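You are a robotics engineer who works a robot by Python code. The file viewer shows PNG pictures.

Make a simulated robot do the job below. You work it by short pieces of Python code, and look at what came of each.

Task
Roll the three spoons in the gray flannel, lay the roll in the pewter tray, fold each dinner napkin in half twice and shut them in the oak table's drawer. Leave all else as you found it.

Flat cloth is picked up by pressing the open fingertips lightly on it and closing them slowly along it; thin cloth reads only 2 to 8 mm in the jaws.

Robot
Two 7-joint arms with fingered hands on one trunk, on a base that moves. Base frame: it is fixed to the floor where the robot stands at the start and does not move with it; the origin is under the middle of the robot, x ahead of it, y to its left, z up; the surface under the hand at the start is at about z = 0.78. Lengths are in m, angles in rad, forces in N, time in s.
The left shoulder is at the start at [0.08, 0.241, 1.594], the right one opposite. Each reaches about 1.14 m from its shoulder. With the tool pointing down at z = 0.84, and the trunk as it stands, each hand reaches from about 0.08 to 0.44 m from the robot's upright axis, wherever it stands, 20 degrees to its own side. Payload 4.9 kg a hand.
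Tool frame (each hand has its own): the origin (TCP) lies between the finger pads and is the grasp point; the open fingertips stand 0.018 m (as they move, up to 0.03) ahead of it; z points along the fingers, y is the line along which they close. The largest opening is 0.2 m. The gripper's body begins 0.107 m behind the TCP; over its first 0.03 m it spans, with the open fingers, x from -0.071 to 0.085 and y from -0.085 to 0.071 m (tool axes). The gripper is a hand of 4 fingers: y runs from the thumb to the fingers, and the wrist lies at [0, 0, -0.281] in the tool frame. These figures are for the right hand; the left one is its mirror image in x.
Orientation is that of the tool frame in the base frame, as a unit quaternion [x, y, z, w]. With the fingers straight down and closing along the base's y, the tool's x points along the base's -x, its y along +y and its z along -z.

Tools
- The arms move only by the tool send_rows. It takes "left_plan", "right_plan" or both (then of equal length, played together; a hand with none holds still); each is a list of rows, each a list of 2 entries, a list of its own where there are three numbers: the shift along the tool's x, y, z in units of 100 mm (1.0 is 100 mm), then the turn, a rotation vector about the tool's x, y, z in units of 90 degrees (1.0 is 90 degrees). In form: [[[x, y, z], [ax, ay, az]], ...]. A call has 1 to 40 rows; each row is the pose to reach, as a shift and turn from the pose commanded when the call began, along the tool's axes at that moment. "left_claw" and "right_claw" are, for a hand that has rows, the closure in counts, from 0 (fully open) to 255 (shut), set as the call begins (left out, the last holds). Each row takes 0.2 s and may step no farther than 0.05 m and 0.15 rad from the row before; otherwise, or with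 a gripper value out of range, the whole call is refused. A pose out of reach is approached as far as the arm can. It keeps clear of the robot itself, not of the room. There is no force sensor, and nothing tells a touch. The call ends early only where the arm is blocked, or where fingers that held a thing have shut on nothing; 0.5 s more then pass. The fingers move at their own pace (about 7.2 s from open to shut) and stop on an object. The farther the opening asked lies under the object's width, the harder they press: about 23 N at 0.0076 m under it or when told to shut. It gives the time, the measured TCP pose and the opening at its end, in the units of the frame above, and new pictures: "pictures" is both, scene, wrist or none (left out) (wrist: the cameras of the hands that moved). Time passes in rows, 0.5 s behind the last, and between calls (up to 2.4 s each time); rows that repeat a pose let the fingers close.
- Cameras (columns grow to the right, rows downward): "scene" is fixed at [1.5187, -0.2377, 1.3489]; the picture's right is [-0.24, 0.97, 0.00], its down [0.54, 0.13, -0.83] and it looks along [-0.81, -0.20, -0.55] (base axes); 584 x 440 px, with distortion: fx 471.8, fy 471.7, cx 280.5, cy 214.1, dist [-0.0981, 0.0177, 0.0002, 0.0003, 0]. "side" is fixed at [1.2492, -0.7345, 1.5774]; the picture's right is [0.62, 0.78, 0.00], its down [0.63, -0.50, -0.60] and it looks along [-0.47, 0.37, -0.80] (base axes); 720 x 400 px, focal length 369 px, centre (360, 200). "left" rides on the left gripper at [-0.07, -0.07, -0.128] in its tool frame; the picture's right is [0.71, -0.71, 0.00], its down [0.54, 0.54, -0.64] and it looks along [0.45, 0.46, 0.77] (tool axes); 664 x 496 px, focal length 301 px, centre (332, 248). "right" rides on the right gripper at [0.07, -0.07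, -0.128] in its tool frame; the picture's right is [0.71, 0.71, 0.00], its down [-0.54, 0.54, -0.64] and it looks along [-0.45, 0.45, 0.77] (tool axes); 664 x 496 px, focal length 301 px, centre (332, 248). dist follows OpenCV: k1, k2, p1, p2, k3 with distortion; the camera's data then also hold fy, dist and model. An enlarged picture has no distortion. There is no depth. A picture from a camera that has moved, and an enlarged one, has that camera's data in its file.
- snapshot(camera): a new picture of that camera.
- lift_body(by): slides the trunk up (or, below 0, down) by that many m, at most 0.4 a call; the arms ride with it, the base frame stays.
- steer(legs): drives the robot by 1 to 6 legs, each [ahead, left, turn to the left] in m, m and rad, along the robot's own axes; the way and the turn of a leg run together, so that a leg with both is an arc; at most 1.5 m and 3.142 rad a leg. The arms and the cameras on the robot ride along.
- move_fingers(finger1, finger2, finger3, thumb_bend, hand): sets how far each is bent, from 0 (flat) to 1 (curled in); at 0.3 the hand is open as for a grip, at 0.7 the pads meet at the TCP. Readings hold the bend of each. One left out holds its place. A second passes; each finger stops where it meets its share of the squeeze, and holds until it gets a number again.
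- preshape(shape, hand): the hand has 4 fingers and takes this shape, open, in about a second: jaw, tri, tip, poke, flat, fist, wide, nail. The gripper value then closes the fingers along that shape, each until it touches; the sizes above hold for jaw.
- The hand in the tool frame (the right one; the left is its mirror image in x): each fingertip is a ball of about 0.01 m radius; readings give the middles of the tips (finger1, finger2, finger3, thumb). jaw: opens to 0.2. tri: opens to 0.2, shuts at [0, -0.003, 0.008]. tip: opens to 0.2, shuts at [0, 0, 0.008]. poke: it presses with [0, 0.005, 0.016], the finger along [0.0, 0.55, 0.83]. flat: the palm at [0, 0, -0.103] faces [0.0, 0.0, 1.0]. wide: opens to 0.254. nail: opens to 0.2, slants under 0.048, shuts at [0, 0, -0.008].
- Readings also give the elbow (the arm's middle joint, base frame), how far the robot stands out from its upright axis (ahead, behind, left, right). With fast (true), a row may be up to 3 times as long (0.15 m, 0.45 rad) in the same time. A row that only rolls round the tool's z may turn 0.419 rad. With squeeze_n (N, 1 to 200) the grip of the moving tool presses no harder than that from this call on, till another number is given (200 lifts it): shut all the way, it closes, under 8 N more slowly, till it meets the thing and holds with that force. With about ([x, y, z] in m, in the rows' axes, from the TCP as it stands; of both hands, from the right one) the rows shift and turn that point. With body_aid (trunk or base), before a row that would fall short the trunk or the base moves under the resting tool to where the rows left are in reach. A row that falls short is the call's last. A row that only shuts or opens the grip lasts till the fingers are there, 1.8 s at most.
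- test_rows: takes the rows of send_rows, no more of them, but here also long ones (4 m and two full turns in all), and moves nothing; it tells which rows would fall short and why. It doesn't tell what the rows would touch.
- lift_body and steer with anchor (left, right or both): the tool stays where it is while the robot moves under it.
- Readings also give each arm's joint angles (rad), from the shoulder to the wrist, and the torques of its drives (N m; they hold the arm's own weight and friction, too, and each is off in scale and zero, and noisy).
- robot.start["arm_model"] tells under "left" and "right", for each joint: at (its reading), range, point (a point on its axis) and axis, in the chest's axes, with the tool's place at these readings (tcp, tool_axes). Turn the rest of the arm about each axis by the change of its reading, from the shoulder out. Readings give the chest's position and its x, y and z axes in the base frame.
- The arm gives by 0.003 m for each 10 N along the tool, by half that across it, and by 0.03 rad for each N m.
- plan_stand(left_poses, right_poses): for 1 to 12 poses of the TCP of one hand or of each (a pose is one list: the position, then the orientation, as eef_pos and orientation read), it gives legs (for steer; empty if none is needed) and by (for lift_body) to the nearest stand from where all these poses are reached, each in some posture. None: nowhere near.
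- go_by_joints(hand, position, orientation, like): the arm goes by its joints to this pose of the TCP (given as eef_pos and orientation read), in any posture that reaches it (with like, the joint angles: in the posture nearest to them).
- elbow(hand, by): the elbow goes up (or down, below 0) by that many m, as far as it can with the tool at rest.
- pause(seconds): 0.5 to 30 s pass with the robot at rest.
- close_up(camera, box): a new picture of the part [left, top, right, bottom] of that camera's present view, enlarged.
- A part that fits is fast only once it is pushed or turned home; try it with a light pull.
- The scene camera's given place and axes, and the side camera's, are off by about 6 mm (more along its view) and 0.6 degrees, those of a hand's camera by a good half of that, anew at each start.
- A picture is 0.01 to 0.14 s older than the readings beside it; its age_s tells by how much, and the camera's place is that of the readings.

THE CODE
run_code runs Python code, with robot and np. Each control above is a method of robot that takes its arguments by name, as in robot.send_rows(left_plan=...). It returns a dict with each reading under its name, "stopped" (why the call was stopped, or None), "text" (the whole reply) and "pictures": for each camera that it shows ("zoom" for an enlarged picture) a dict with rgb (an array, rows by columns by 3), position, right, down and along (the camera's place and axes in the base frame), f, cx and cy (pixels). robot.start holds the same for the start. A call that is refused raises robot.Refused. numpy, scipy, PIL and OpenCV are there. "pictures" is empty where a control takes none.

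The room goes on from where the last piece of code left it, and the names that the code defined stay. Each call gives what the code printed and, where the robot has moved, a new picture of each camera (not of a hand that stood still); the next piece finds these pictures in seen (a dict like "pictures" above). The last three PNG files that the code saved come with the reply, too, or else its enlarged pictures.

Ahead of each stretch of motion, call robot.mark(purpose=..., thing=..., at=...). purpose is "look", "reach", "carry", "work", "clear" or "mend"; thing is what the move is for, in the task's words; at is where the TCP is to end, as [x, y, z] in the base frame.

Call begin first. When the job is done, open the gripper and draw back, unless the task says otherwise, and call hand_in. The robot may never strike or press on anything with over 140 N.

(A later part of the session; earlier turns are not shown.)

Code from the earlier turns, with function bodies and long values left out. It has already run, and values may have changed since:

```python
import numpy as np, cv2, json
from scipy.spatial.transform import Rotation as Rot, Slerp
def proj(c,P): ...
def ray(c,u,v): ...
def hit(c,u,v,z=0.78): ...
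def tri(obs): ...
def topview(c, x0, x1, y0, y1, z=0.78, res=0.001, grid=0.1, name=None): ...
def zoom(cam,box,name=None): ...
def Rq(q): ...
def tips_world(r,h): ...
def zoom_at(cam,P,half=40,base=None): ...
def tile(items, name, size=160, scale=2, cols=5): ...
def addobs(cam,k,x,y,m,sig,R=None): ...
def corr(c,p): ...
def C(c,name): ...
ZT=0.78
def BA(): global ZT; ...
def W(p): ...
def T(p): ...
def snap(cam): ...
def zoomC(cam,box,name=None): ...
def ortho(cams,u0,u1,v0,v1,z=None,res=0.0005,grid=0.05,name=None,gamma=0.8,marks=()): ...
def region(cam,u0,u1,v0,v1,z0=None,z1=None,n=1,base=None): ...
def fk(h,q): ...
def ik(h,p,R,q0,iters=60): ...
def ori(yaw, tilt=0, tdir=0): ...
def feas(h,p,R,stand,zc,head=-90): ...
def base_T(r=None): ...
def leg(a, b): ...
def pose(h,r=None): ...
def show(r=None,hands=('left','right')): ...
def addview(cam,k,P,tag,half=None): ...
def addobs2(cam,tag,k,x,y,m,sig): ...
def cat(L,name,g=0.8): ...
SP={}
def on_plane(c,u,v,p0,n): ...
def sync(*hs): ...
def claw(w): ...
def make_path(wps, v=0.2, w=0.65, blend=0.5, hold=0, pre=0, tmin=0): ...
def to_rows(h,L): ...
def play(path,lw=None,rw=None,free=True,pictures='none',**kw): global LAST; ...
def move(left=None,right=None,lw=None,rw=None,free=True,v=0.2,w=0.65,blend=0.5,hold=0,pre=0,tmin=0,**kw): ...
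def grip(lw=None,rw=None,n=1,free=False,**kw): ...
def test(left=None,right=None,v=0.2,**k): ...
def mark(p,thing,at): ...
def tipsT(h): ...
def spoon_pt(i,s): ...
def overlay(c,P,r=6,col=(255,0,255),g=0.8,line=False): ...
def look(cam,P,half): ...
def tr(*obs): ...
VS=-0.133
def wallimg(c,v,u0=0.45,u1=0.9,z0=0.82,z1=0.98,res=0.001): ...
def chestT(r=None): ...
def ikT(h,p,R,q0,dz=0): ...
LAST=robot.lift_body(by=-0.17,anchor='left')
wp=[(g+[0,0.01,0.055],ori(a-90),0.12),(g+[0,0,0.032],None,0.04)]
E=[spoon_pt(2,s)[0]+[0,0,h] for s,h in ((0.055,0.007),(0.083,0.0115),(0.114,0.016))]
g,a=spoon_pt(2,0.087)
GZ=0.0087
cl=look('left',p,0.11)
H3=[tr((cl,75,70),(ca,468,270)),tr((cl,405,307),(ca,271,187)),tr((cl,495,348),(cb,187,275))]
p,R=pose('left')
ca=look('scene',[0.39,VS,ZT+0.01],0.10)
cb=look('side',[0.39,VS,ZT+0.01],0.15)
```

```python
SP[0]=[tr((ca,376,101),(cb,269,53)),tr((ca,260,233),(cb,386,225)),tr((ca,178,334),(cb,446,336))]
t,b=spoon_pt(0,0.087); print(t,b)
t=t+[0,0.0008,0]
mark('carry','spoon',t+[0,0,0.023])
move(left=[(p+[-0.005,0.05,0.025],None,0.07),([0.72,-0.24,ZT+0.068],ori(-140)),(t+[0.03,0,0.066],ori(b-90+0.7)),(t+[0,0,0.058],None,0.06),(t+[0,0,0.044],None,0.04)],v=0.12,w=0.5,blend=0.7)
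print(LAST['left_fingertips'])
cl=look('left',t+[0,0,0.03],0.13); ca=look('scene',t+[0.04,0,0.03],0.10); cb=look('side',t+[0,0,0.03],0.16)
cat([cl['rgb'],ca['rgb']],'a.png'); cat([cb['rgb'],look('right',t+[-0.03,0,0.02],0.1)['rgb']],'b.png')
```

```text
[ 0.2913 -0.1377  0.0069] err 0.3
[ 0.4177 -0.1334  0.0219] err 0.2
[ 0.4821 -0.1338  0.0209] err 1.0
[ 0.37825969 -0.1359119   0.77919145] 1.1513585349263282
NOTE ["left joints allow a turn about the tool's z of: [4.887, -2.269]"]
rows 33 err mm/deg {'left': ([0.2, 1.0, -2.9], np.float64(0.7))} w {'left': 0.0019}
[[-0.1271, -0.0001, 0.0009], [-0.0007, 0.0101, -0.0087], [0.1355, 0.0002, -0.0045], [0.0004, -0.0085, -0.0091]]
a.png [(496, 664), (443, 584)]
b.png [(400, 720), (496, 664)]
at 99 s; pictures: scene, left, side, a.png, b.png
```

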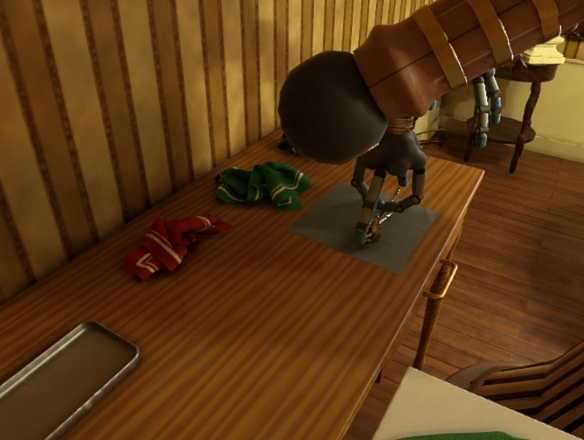

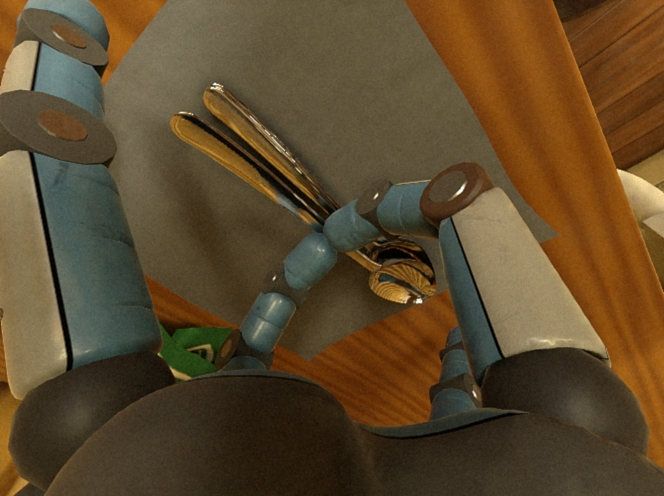

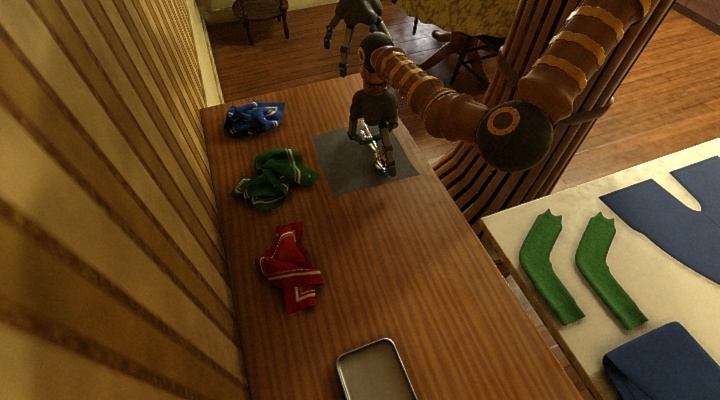

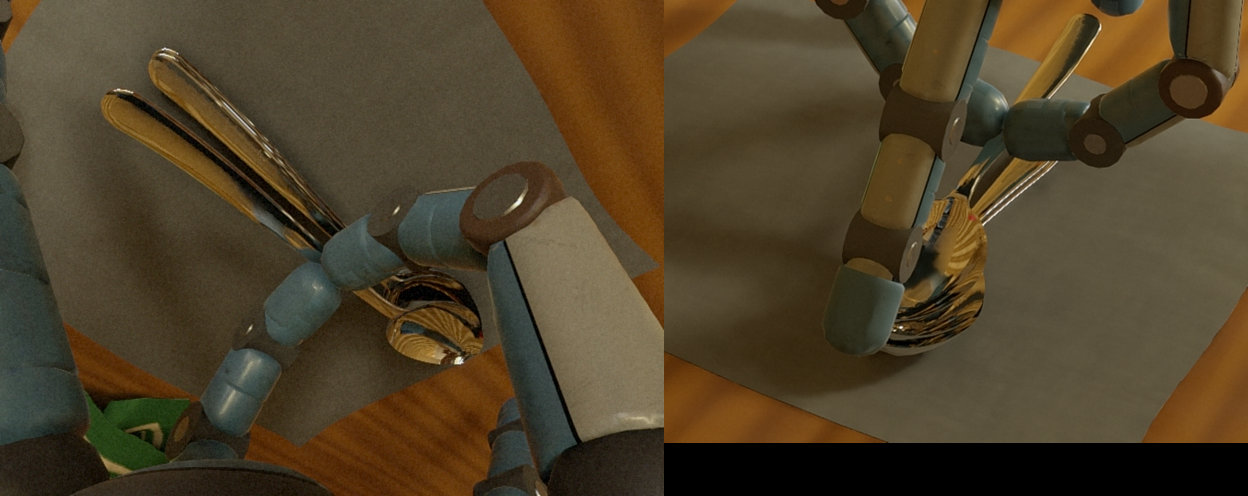

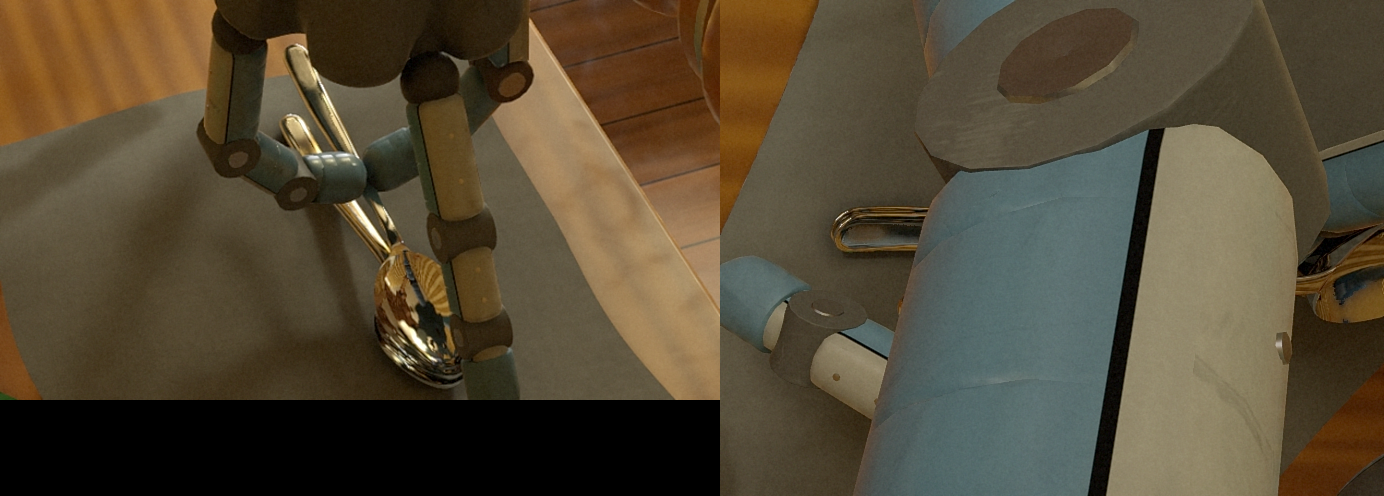

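```python
e=tr((ca,424,16),(cb,294,46)); n=tr((ca,298,196),(cb,398,248))
p,R=pose('left'); print(p-[0,0,ZT])
d=n-e; ang=np.degrees(np.arctan2(d[1],d[0])); d2=SP[0][1]-SP[0][0]; ang2=np.degrees(np.arctan2(d2[1],d2[0])); print(ang,ang2)
rot=Rot.from_euler('z',np.clip(1.2-ang,-3,3),degrees=True).as_matrix()
n2=p+rot@(n-p); sh=(SP[0][1]-n2)*[0,1,0]+[np.clip(SP[0][1][0]+0.0005-n2[0],-0.003,0.003),0,0]; print(sh)
tp=p+sh; tp[2]=ZT+0.0235
move(left=[(p+sh+[0,0,-0.004],rot@R,0.03),(tp,None,0.02)])
cl=look('left',t+[0,0,0.02],0.13); ca=look('scene',t+[0.04,0,0.02],0.09); cb=look('side',t+[0,0,0.02],0.15)
cat([cl['rgb'],ca['rgb']],'a.png'); cat([cb['rgb']],'b.png')
```

```text
[ 0.2931 -0.1357  0.0504] err 0.4
[ 0.4175 -0.1338  0.0395] err 0.3
[ 0.37847454 -0.1340901   0.04110855]
0.8899522975366878 1.9310388932736697
[0.00064096 0.00014395 0.        ]
NOTE ["left joints allow a turn about the tool's z of: [4.887, -2.269]"]
rows 7 err mm/deg {'left': ([-0.0, -0.8, 0.4], np.float64(0.4))} w {'left': 0.0015}
a.png [(496, 664), (443, 584)]
b.png [(400, 720)]
at 101 s; pictures: scene, left, side, a.png, b.png
```

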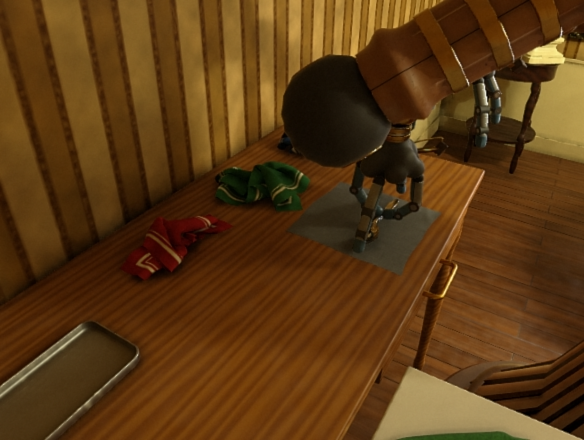

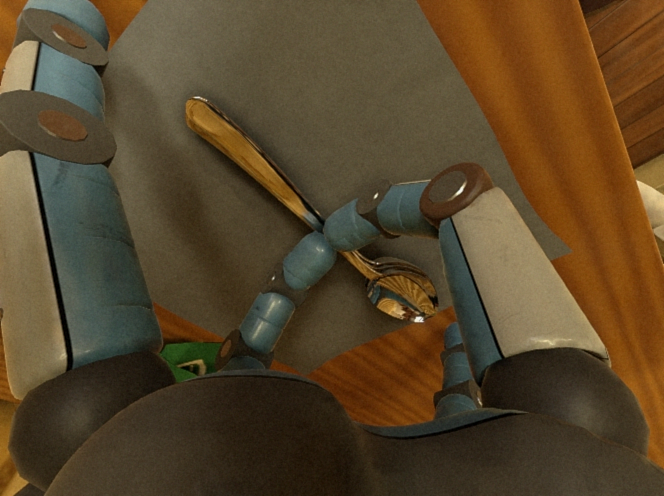

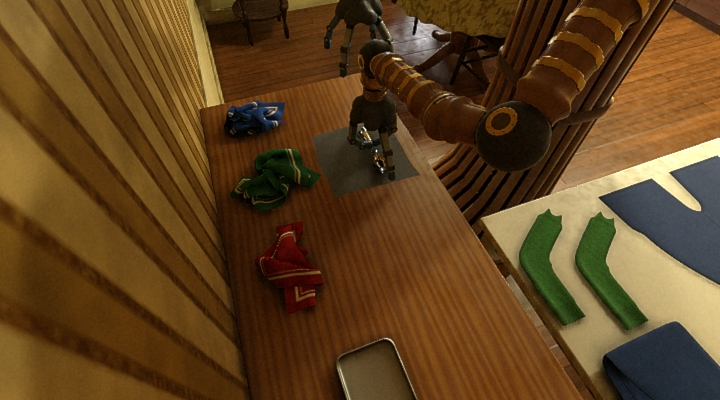

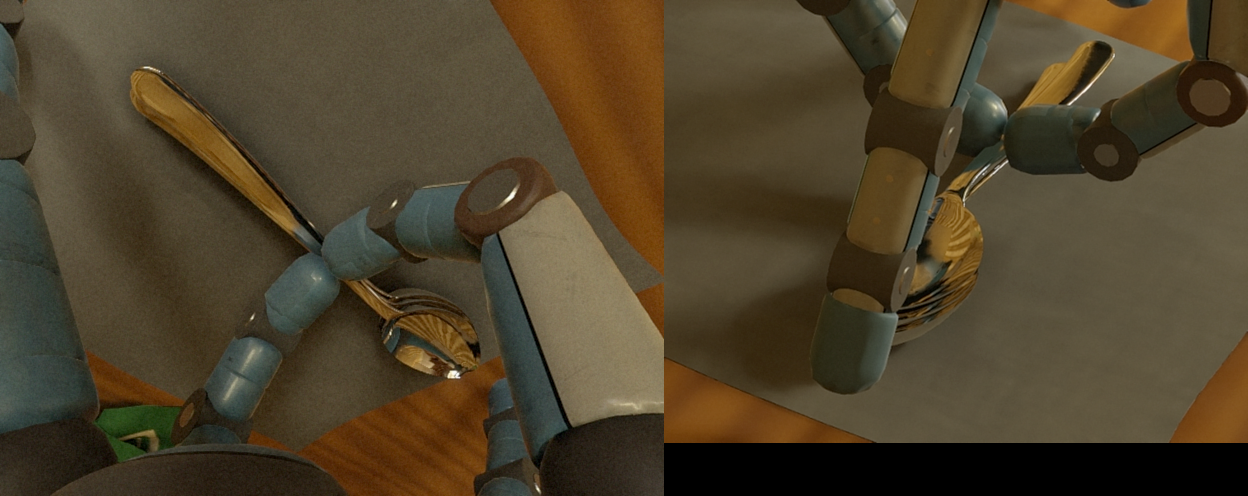

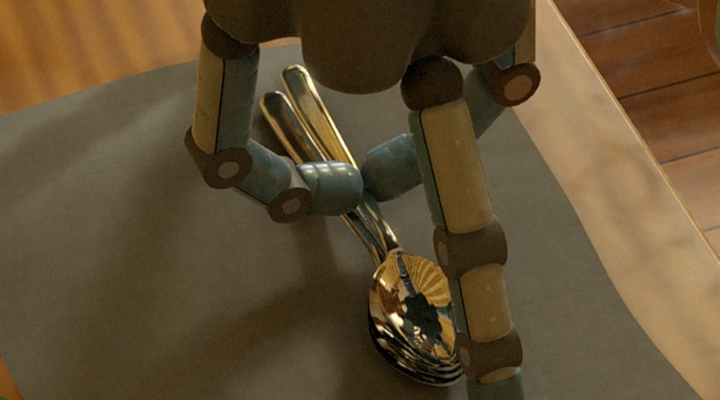

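```python
mark('clear','spoon',[0.378,-0.135,ZT+0.06])
grip(lw=0.024)
mark('reach','gray flannel',[0.48,-0.055,ZT+0.017])
move(left=[(tp+[0,0,0.045],None,0.08),([0.48,-0.07,ZT+0.12],ori(-120))])
LAST=robot.preshape(shape='jaw',hand='left'); sync()
test(left=[([0.48,-0.055,ZT+0.08],ori(-135)),([0.48,-0.055,ZT+0.016],None)],right=[([0.29,-0.055,ZT+0.08],ori(-45)),([0.29,-0.055,ZT+0.016],None)])
ca=look('scene',[0.39,VS,ZT+0.01],0.16); cb=look('side',[0.39,VS,ZT+0.01],0.22); cat([ca['rgb'],cb['rgb']],'a.png')
ortho([snap('left')],0.2,0.56,-0.33,0.02,z=ZT+0.002,name='b.png',res=0.0006)
```

```text
NOTE ["left joints allow a turn about the tool's z of: [4.887, -2.269]"]
rows 1 err mm/deg {'left': ([-0.2, 0.2, -0.3], np.float64(0.2))} w {'left': 0.0245}
NOTE ["left joints allow a turn about the tool's z of: [4.538, -2.443]"]
rows 10 err mm/deg {'left': ([1.1, -0.0, -0.6], np.float64(0.5))} w {'left': 0.0245}
TEST 9 every row is in reach
left fingertips at the last pose, as now bent (base frame): [[0.741, -0.083, 0.787], [0.695, -0.23, 0.785], [0.84, -0.281, 0.787], [0.888, -0.134, 0.787]]
right fingertips at the last pose, as now bent (base frame): [[0.708, -0.074, 0.787], [0.66, -0.22, 0.786], [0.513, -0.172, 0.787], [0.561, -0.024, 0.787]]
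a.png [(443, 584), (400, 720)]
at 106 s; pictures: scene, left, side, a.png, b.png
```

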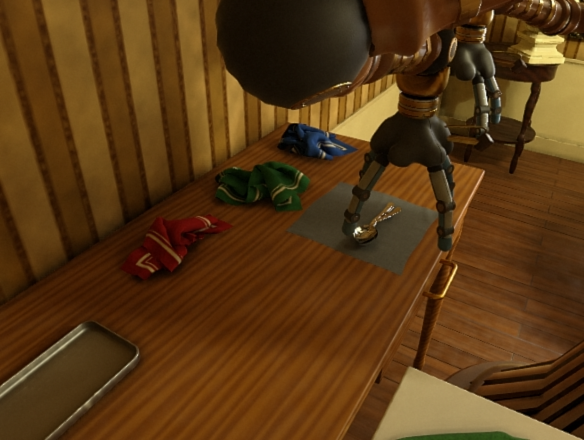

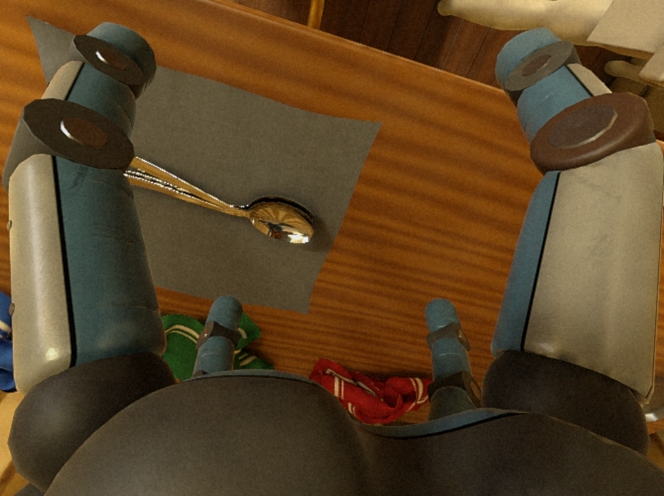

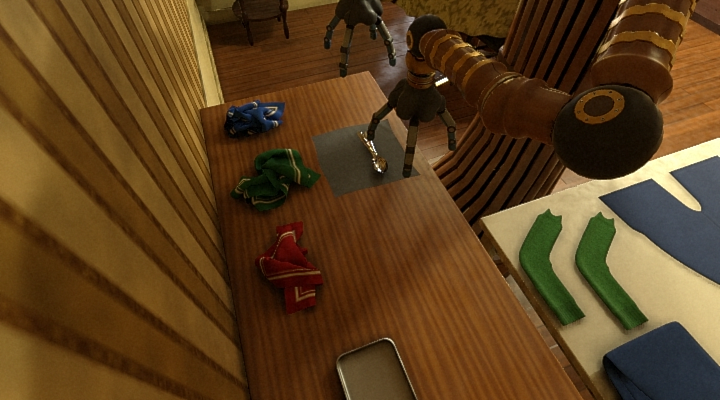

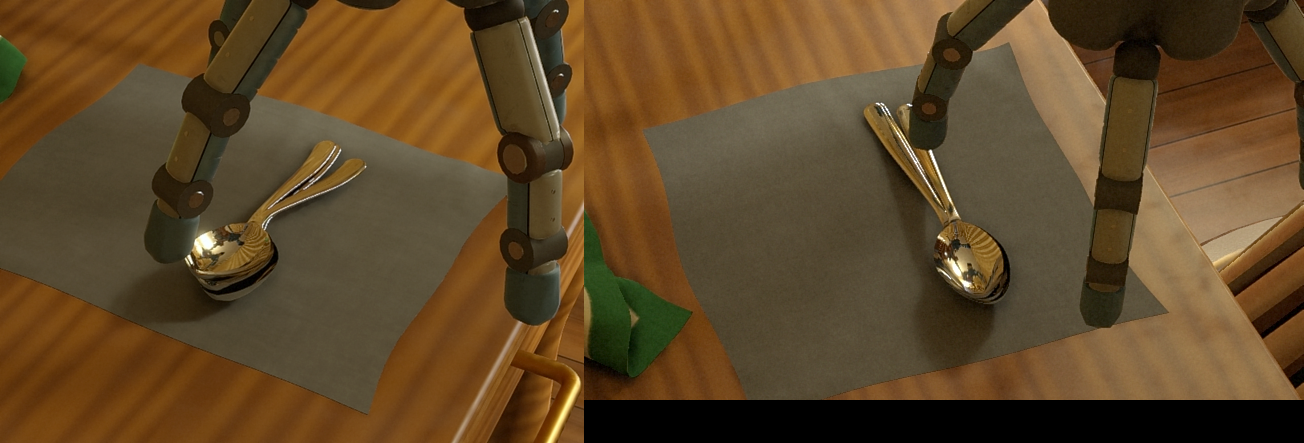

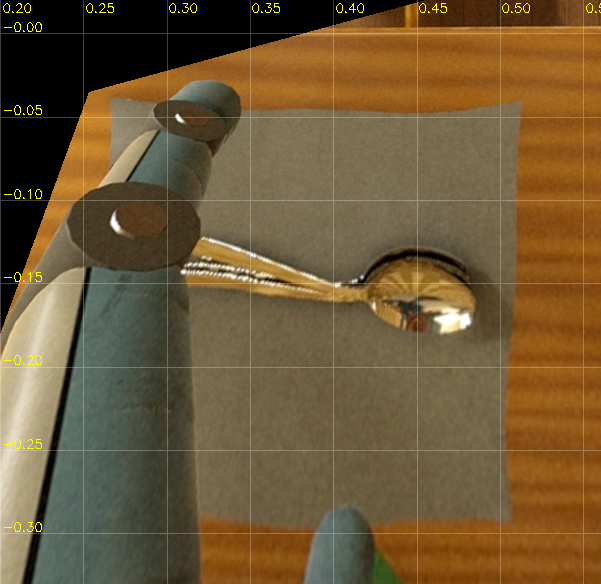

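```python
PL=np.array([0.481,-0.056,ZT]); PR=np.array([0.291,-0.053,ZT])
mark('reach','gray flannel',PL+[0,0,0.016])
move(left=[(PL+[0.005,0,0.08],ori(-135)),(PL+[0,0,0.04],None,0.1)],right=[(PR+[-0.03,0,0.09],ori(-45)),(PR+[0,0,0.04],None,0.1)],lw=0.04,rw=0.04,tmin=5.4,squeeze_n=200)
show()
def hands(half=0.08,name='a.png',hs=('right','left'),g=0.75):
    cs=[look(h,pose(h)[0]+pose(h)[1][:,2]*0.015,half) for h in hs]; cat([c['rgb'] for c in cs],name,g); return cs
def fixed(P,half=0.18,name='b.png',g=0.8):
    cs=[look('scene',P,half),look('side',P,half*1.35)]; cat([c['rgb'] for c in cs],name,g); return cs
hands(); fixed([0.385,-0.08,ZT+0.03]);
```

```text
NOTE ["left joints allow a turn about the tool's z of: [4.189, -3.142]", "right joints allow a turn about the tool's z of: [3.142, -4.363]"]
rows 27 err mm/deg {'left': ([-0.1, 0.5, -0.8], np.float64(0.6)), 'right': ([-0.1, 0.6, -0.7], np.float64(0.2))} w {'left': 0.0406, 'right': 0.0403}
t 112.3 stopped None base [ 0.369  0.351 -1.587] chest z 1.4224
left [ 0.4809 -0.0555  0.8184] y [-0.7  -0.71 -0.01] z [ 0.    0.01 -1.  ] w 0.0406 jaw q [ 0.78  1.23 -2.26  2.18  0.88 -1.27  0.87] elb [ 0.87 -0.05  1.25]
right [ 0.2909 -0.0524  0.8185] y [ 0.71 -0.71 -0.  ] z [ 0.  0. -1.] w 0.0403 jaw q [ 0.95  0.78 -2.07  2.14  0.67 -1.67  0.55] elb [-0.11  0.07  1.09]
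a.png [(496, 664), (496, 664)]
b.png [(443, 584), (400, 720)]
at 112 s; pictures: scene, right, left, side, a.png, b.png
```

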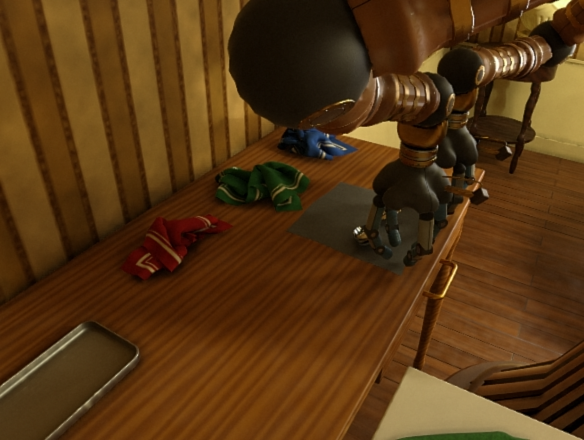

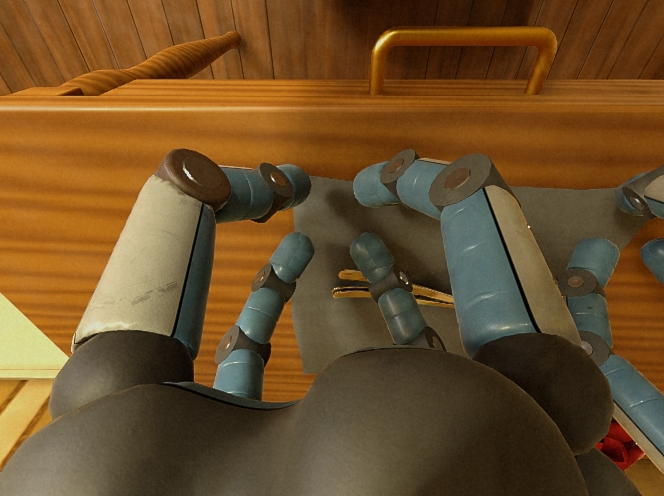

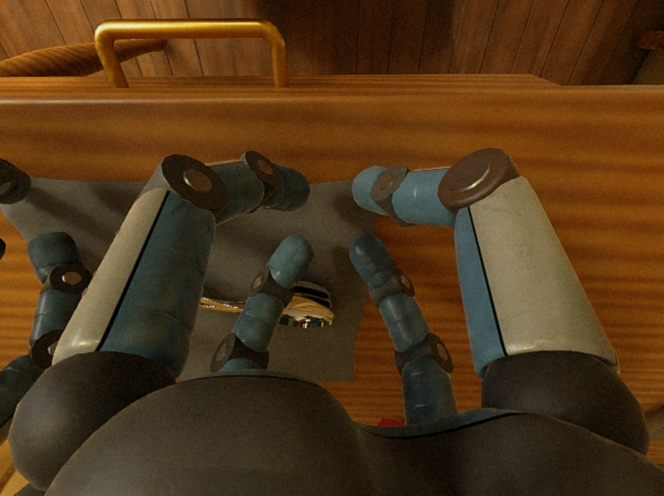

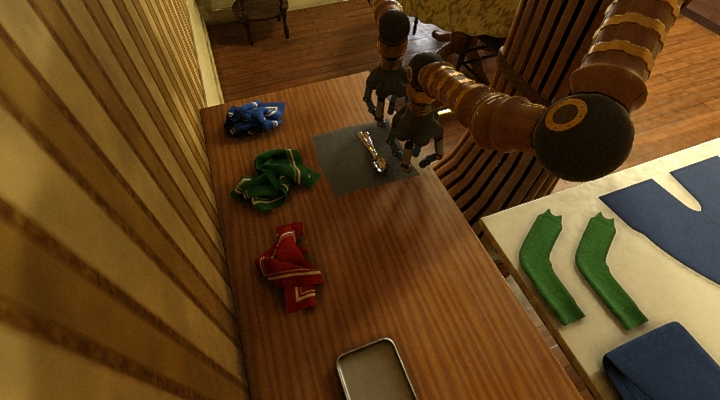

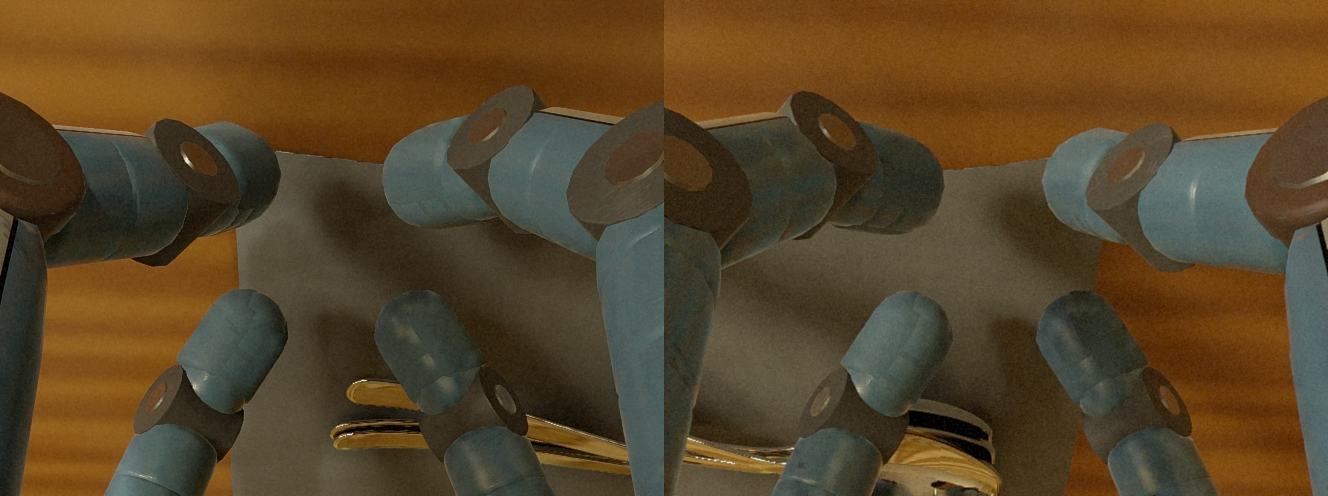

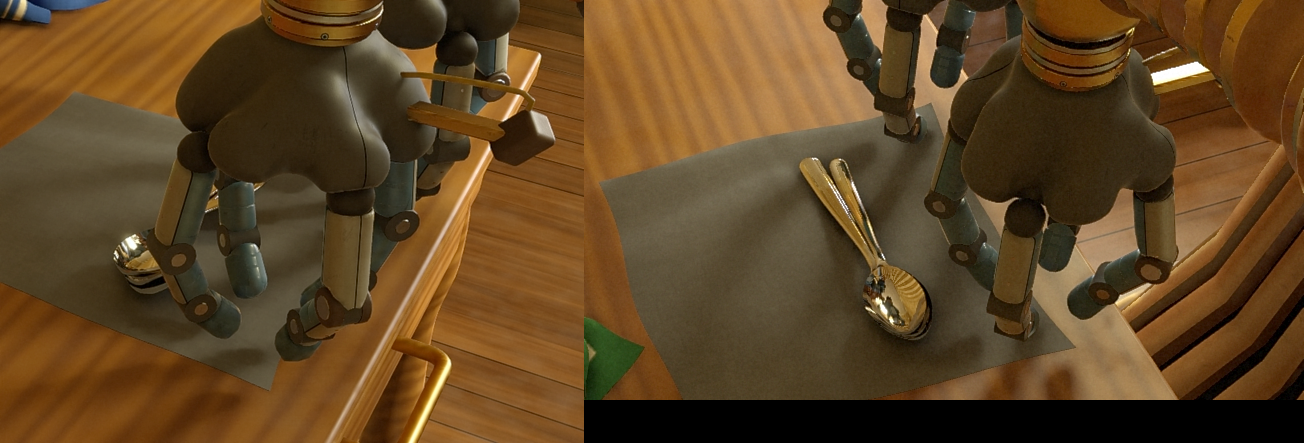

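```python
cr=snap('right'); cl=snap('left'); DR=(cr,cl)
h1=tr((cr,381,38),(cl,104,28)); h2=tr((cr,547,38),(cl,277,27)); h3=tr((cr,378,92),(cl,122,85))
print('drawer front end',on_plane(cl,535,76,np.array([0,-0.004,0]),np.array([0,1.,0])))
move(left=[(PL+[0,0,0.016],ori(-135),0.04)],right=[(PR+[0,0,0.016],ori(-45),0.04)],free=False)
print(LAST['left_fingertips'],LAST['right_fingertips'])
move(left=[(PL+[0,-0.006,0.016],None)],right=[(PR+[0,-0.006,0.016],None)],lw=0,rw=0,tmin=1.8,free=False)
print(LAST['left_fingertips'],LAST['right_fingertips'])
hands(); fixed([0.42,-0.08,ZT+0.02],0.14);
```

```text
[ 0.3249  0.0245 -0.0863] err 0.8
[ 0.443   0.0249 -0.0878] err 1.1
[ 0.3255 -0.0091 -0.0804] err 0.7
drawer front end [ 0.63536711 -0.004       0.68730517]
NOTE ["left joints allow a turn about the tool's z of: [4.189, -3.142]", "right joints allow a turn about the tool's z of: [3.142, -4.363]"]
rows 6 err mm/deg {'left': ([-0.7, 0.7, 3.8], np.float64(0.5)), 'right': ([0.3, 0.9, 3.9], np.float64(0.2))} w {'left': 0.0406, 'right': 0.0409}
[[-0.0288, -0.0006, 0.0084], [0.0013, 0.0291, 0.0085], [0.0291, -0.0005, 0.0088], [-0.0005, -0.0285, 0.0082]] [[0.03, 0.0006, 0.0083], [-0.0008, 0.0299, 0.0085], [-0.0294, 0.0004, 0.0077], [-0.0002, -0.0302, 0.0082]]
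NOTE ["left joints allow a turn about the tool's z of: [4.189, -3.142]", "right joints allow a turn about the tool's z of: [3.142, -4.363]"]
rows 9 err mm/deg {'left': ([-0.8, 2.9, 4.0], np.float64(0.4)), 'right': ([0.7, 2.2, 4.6], np.float64(0.2))} w {'left': 0.0028, 'right': 0.0015}
[[-0.0047, 0.0051, 0.0081], [0.0017, 0.0162, 0.0028], [0.01, 0.0037, 0.0062], [0.0001, -0.0079, 0.0079]] [[0.0076, 0.0042, 0.0084], [0.0001, 0.0189, 0.0048], [-0.0124, 0.0038, 0.0076], [0.0002, -0.0079, 0.0088]]
a.png [(496, 664), (496, 664)]
b.png [(443, 584), (400, 720)]
at 118 s; pictures: scene, right, left, side, a.png, b.png
```

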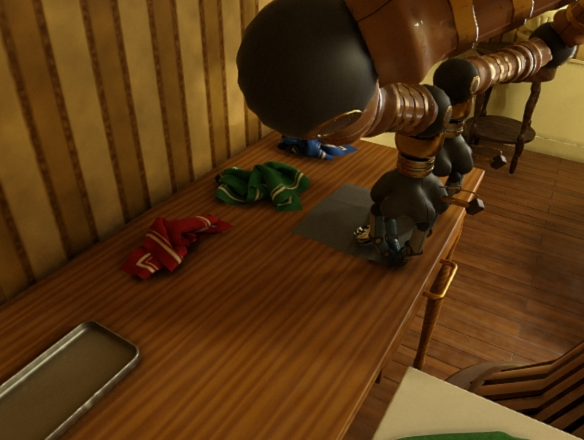

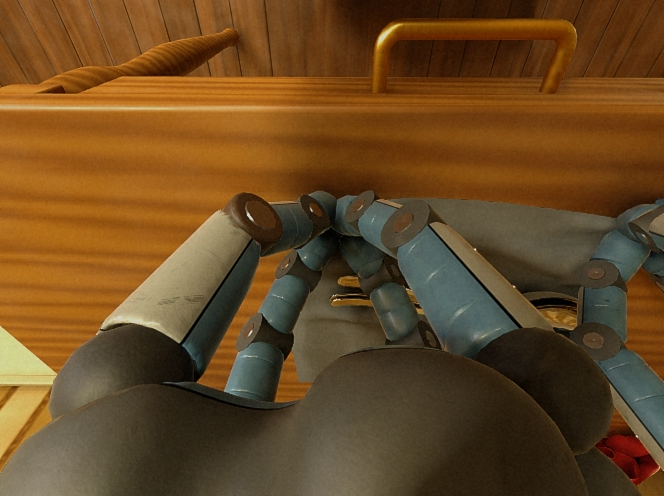

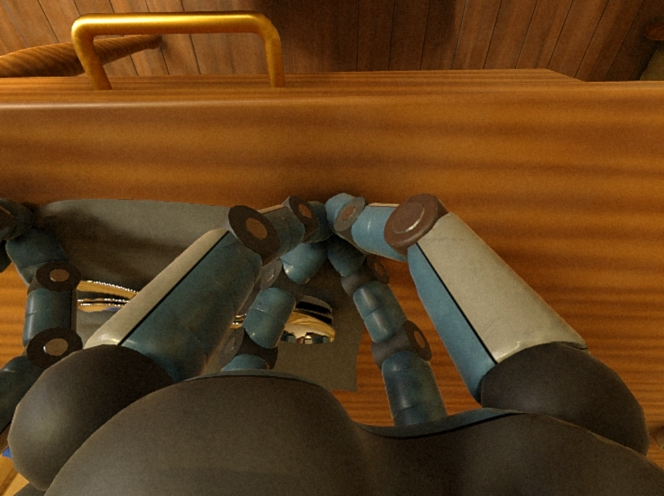

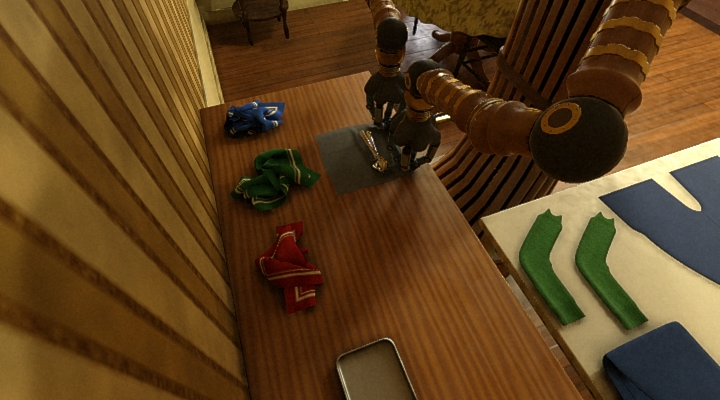

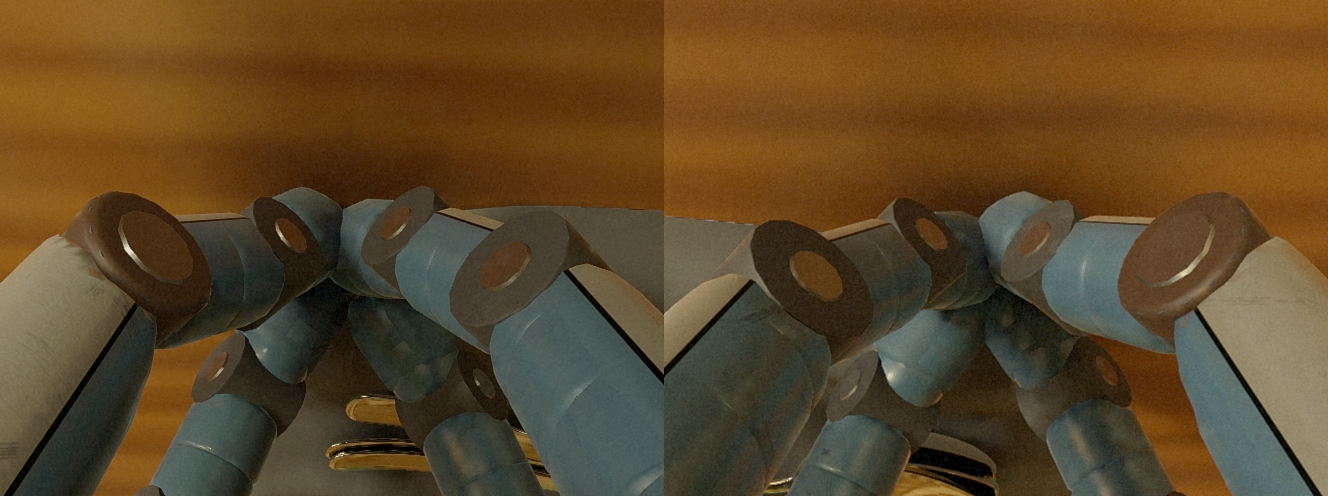

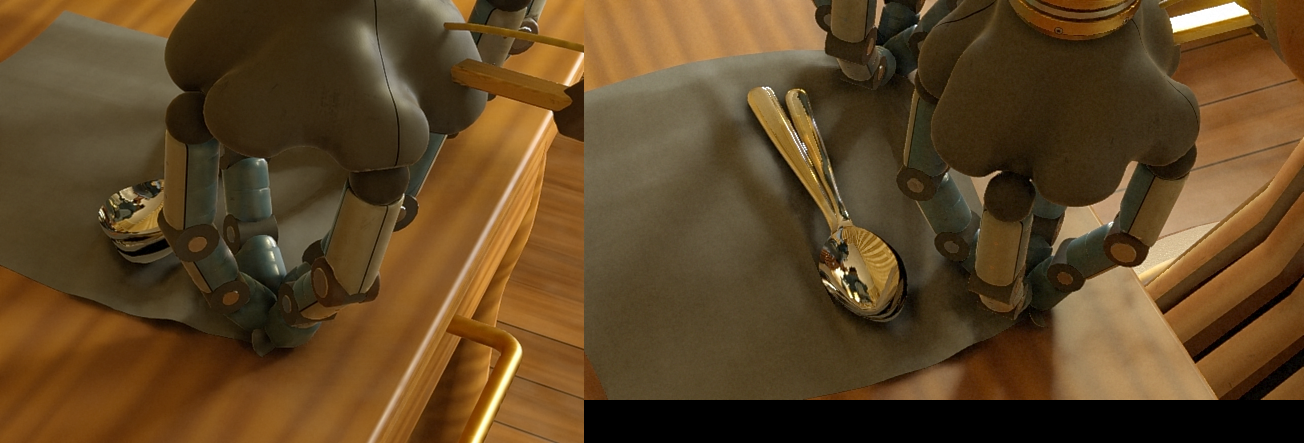

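```python
mark('work','gray flannel',[0.481,-0.15,ZT+0.055])
move(left=[(PL+[0,-0.010,0.035],None,0.04),(PL+[0,-0.03,0.058],None,0.04)],right=[(PR+[0,-0.010,0.035],None,0.04),(PR+[0,-0.03,0.058],None,0.04)])
print(LAST['left_fingertips'],LAST['right_fingertips'])
hands(0.12); fixed([0.42,-0.10,ZT+0.03],0.14);
```

```text
NOTE ["left joints allow a turn about the tool's z of: [4.189, -3.142]", "right joints allow a turn about the tool's z of: [3.142, -4.189]"]
rows 9 err mm/deg {'left': ([-0.3, 0.5, 0.9], np.float64(0.5)), 'right': ([0.4, 0.4, 0.0], np.float64(0.3))} w {'left': 0.0028, 'right': 0.0015}
[[-0.006, 0.0039, 0.0076], [0.0006, 0.0161, 0.0031], [0.0095, 0.0039, 0.0061], [0.0001, -0.0079, 0.0079]] [[0.007, 0.0042, 0.0094], [0.0001, 0.0189, 0.0048], [-0.0124, 0.0038, 0.0076], [0.0002, -0.0079, 0.0088]]
a.png [(496, 664), (496, 664)]
b.png [(443, 584), (400, 720)]
at 121 s; pictures: scene, right, left, side, a.png, b.png
```

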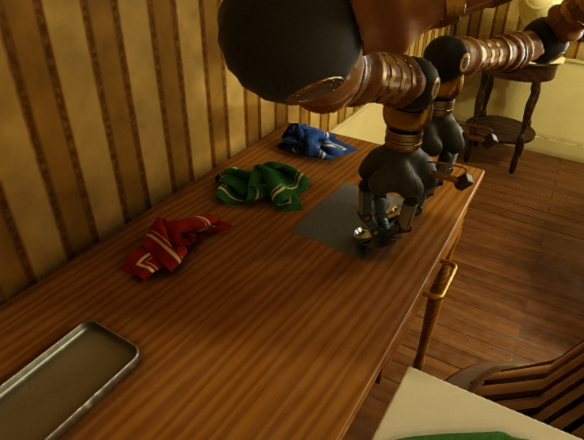

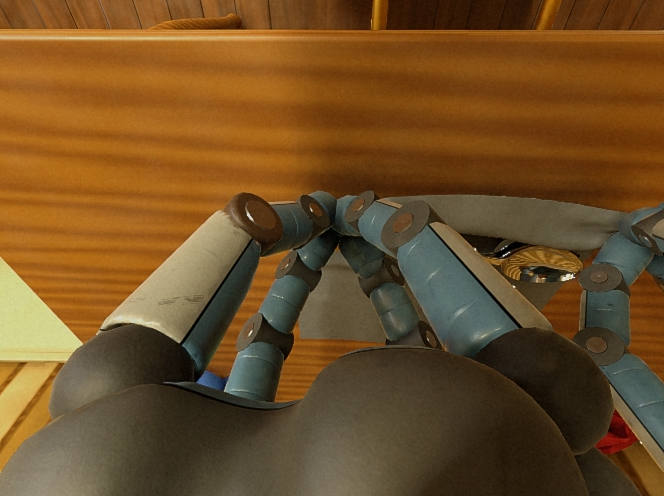

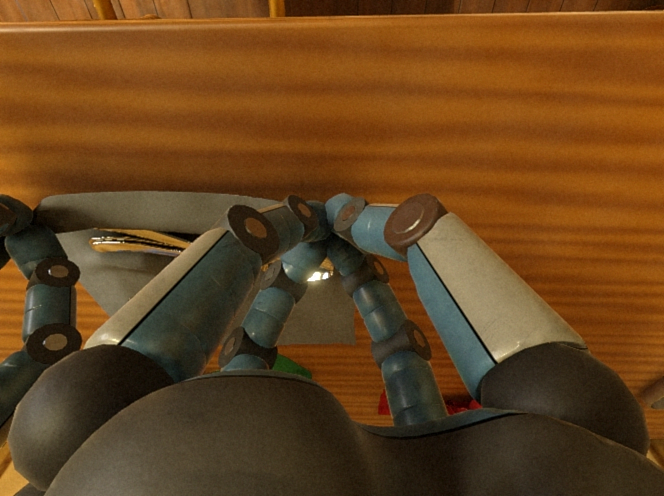

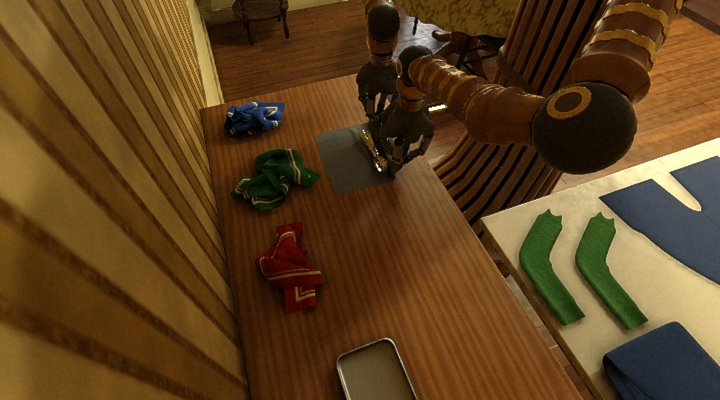

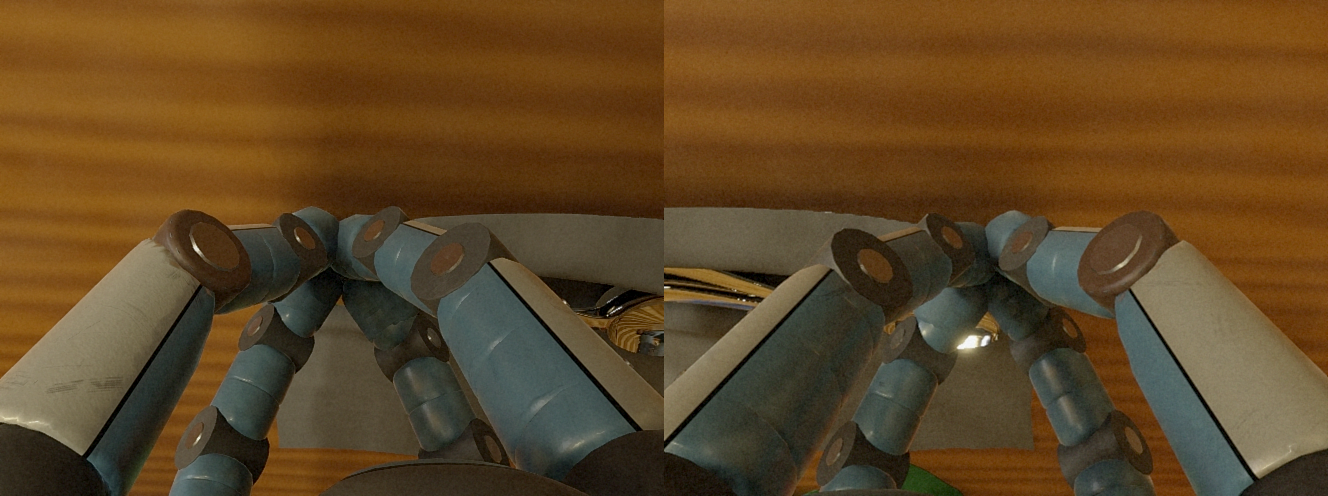

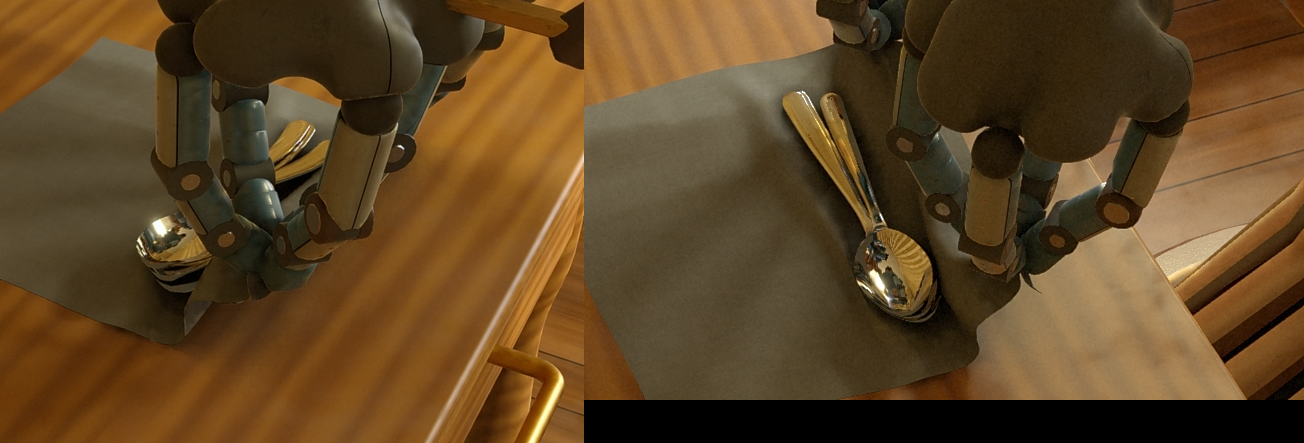

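```python
def tipwp(p,R,s=None):
    # waypoint for the pinch point (0.008 ahead of the TCP) at p
    q=np.array(p,float)-R[:,2]*0.008; return (q,R) if s is None else (q,R,s)
L=[tipwp([0.484,-0.115,ZT+0.052],ori(-135,20,90)),tipwp([0.486,-0.142,ZT+0.046],ori(-135,42,90))]
Rw=[tipwp([0.288,-0.112,ZT+0.048],ori(-45,20,90)),tipwp([0.286,-0.142,ZT+0.036],ori(-45,42,90))]
test(left=L,right=Rw)
move(left=L,right=Rw,w=0.45)
hands(0.14); fixed([0.42,-0.13,ZT+0.03],0.14); show()
```

```text
TEST 9 every row is in reach
left fingertips at the last pose, as now bent (base frame): [[0.763, -0.265, 0.825], [0.754, -0.275, 0.821], [0.77, -0.276, 0.82], [0.775, -0.266, 0.828]]
right fingertips at the last pose, as now bent (base frame): [[0.587, -0.205, 0.816], [0.588, -0.221, 0.809], [0.571, -0.211, 0.808], [0.576, -0.199, 0.818]]
NOTE ["left joints allow a turn about the tool's z of: [2.967, -3.142]", "right joints allow a turn about the tool's z of: [2.793, -2.967]"]
rows 11 err mm/deg {'left': ([-0.5, 0.5, -0.0], np.float64(0.3)), 'right': ([0.6, -0.4, 0.7], np.float64(0.2))} w {'left': 0.0028, 'right': 0.0015}
a.png [(496, 664), (496, 664)]
b.png [(443, 584), (400, 720)]
t 123.3 stopped None base [ 0.369  0.351 -1.587] chest z 1.4234
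left [ 0.4855 -0.1469  0.8311] y [-0.71 -0.52 -0.47] z [ 0.    0.67 -0.74] w 0.0028 jaw q [ 0.54  1.18 -1.99  1.38  1.83 -1.56  0.08] elb [ 0.77 -0.11  1.24]
right [ 0.2866 -0.1478  0.8218] y [ 0.71 -0.53 -0.47] z [-0.    0.67 -0.75] w 0.0015 jaw q [ 0.47  0.94 -1.68  1.29  1.55 -1.78  0.13] elb [-0.01 -0.07  1.16]
at 123 s; pictures: scene, right, left, side, a.png, b.png
```

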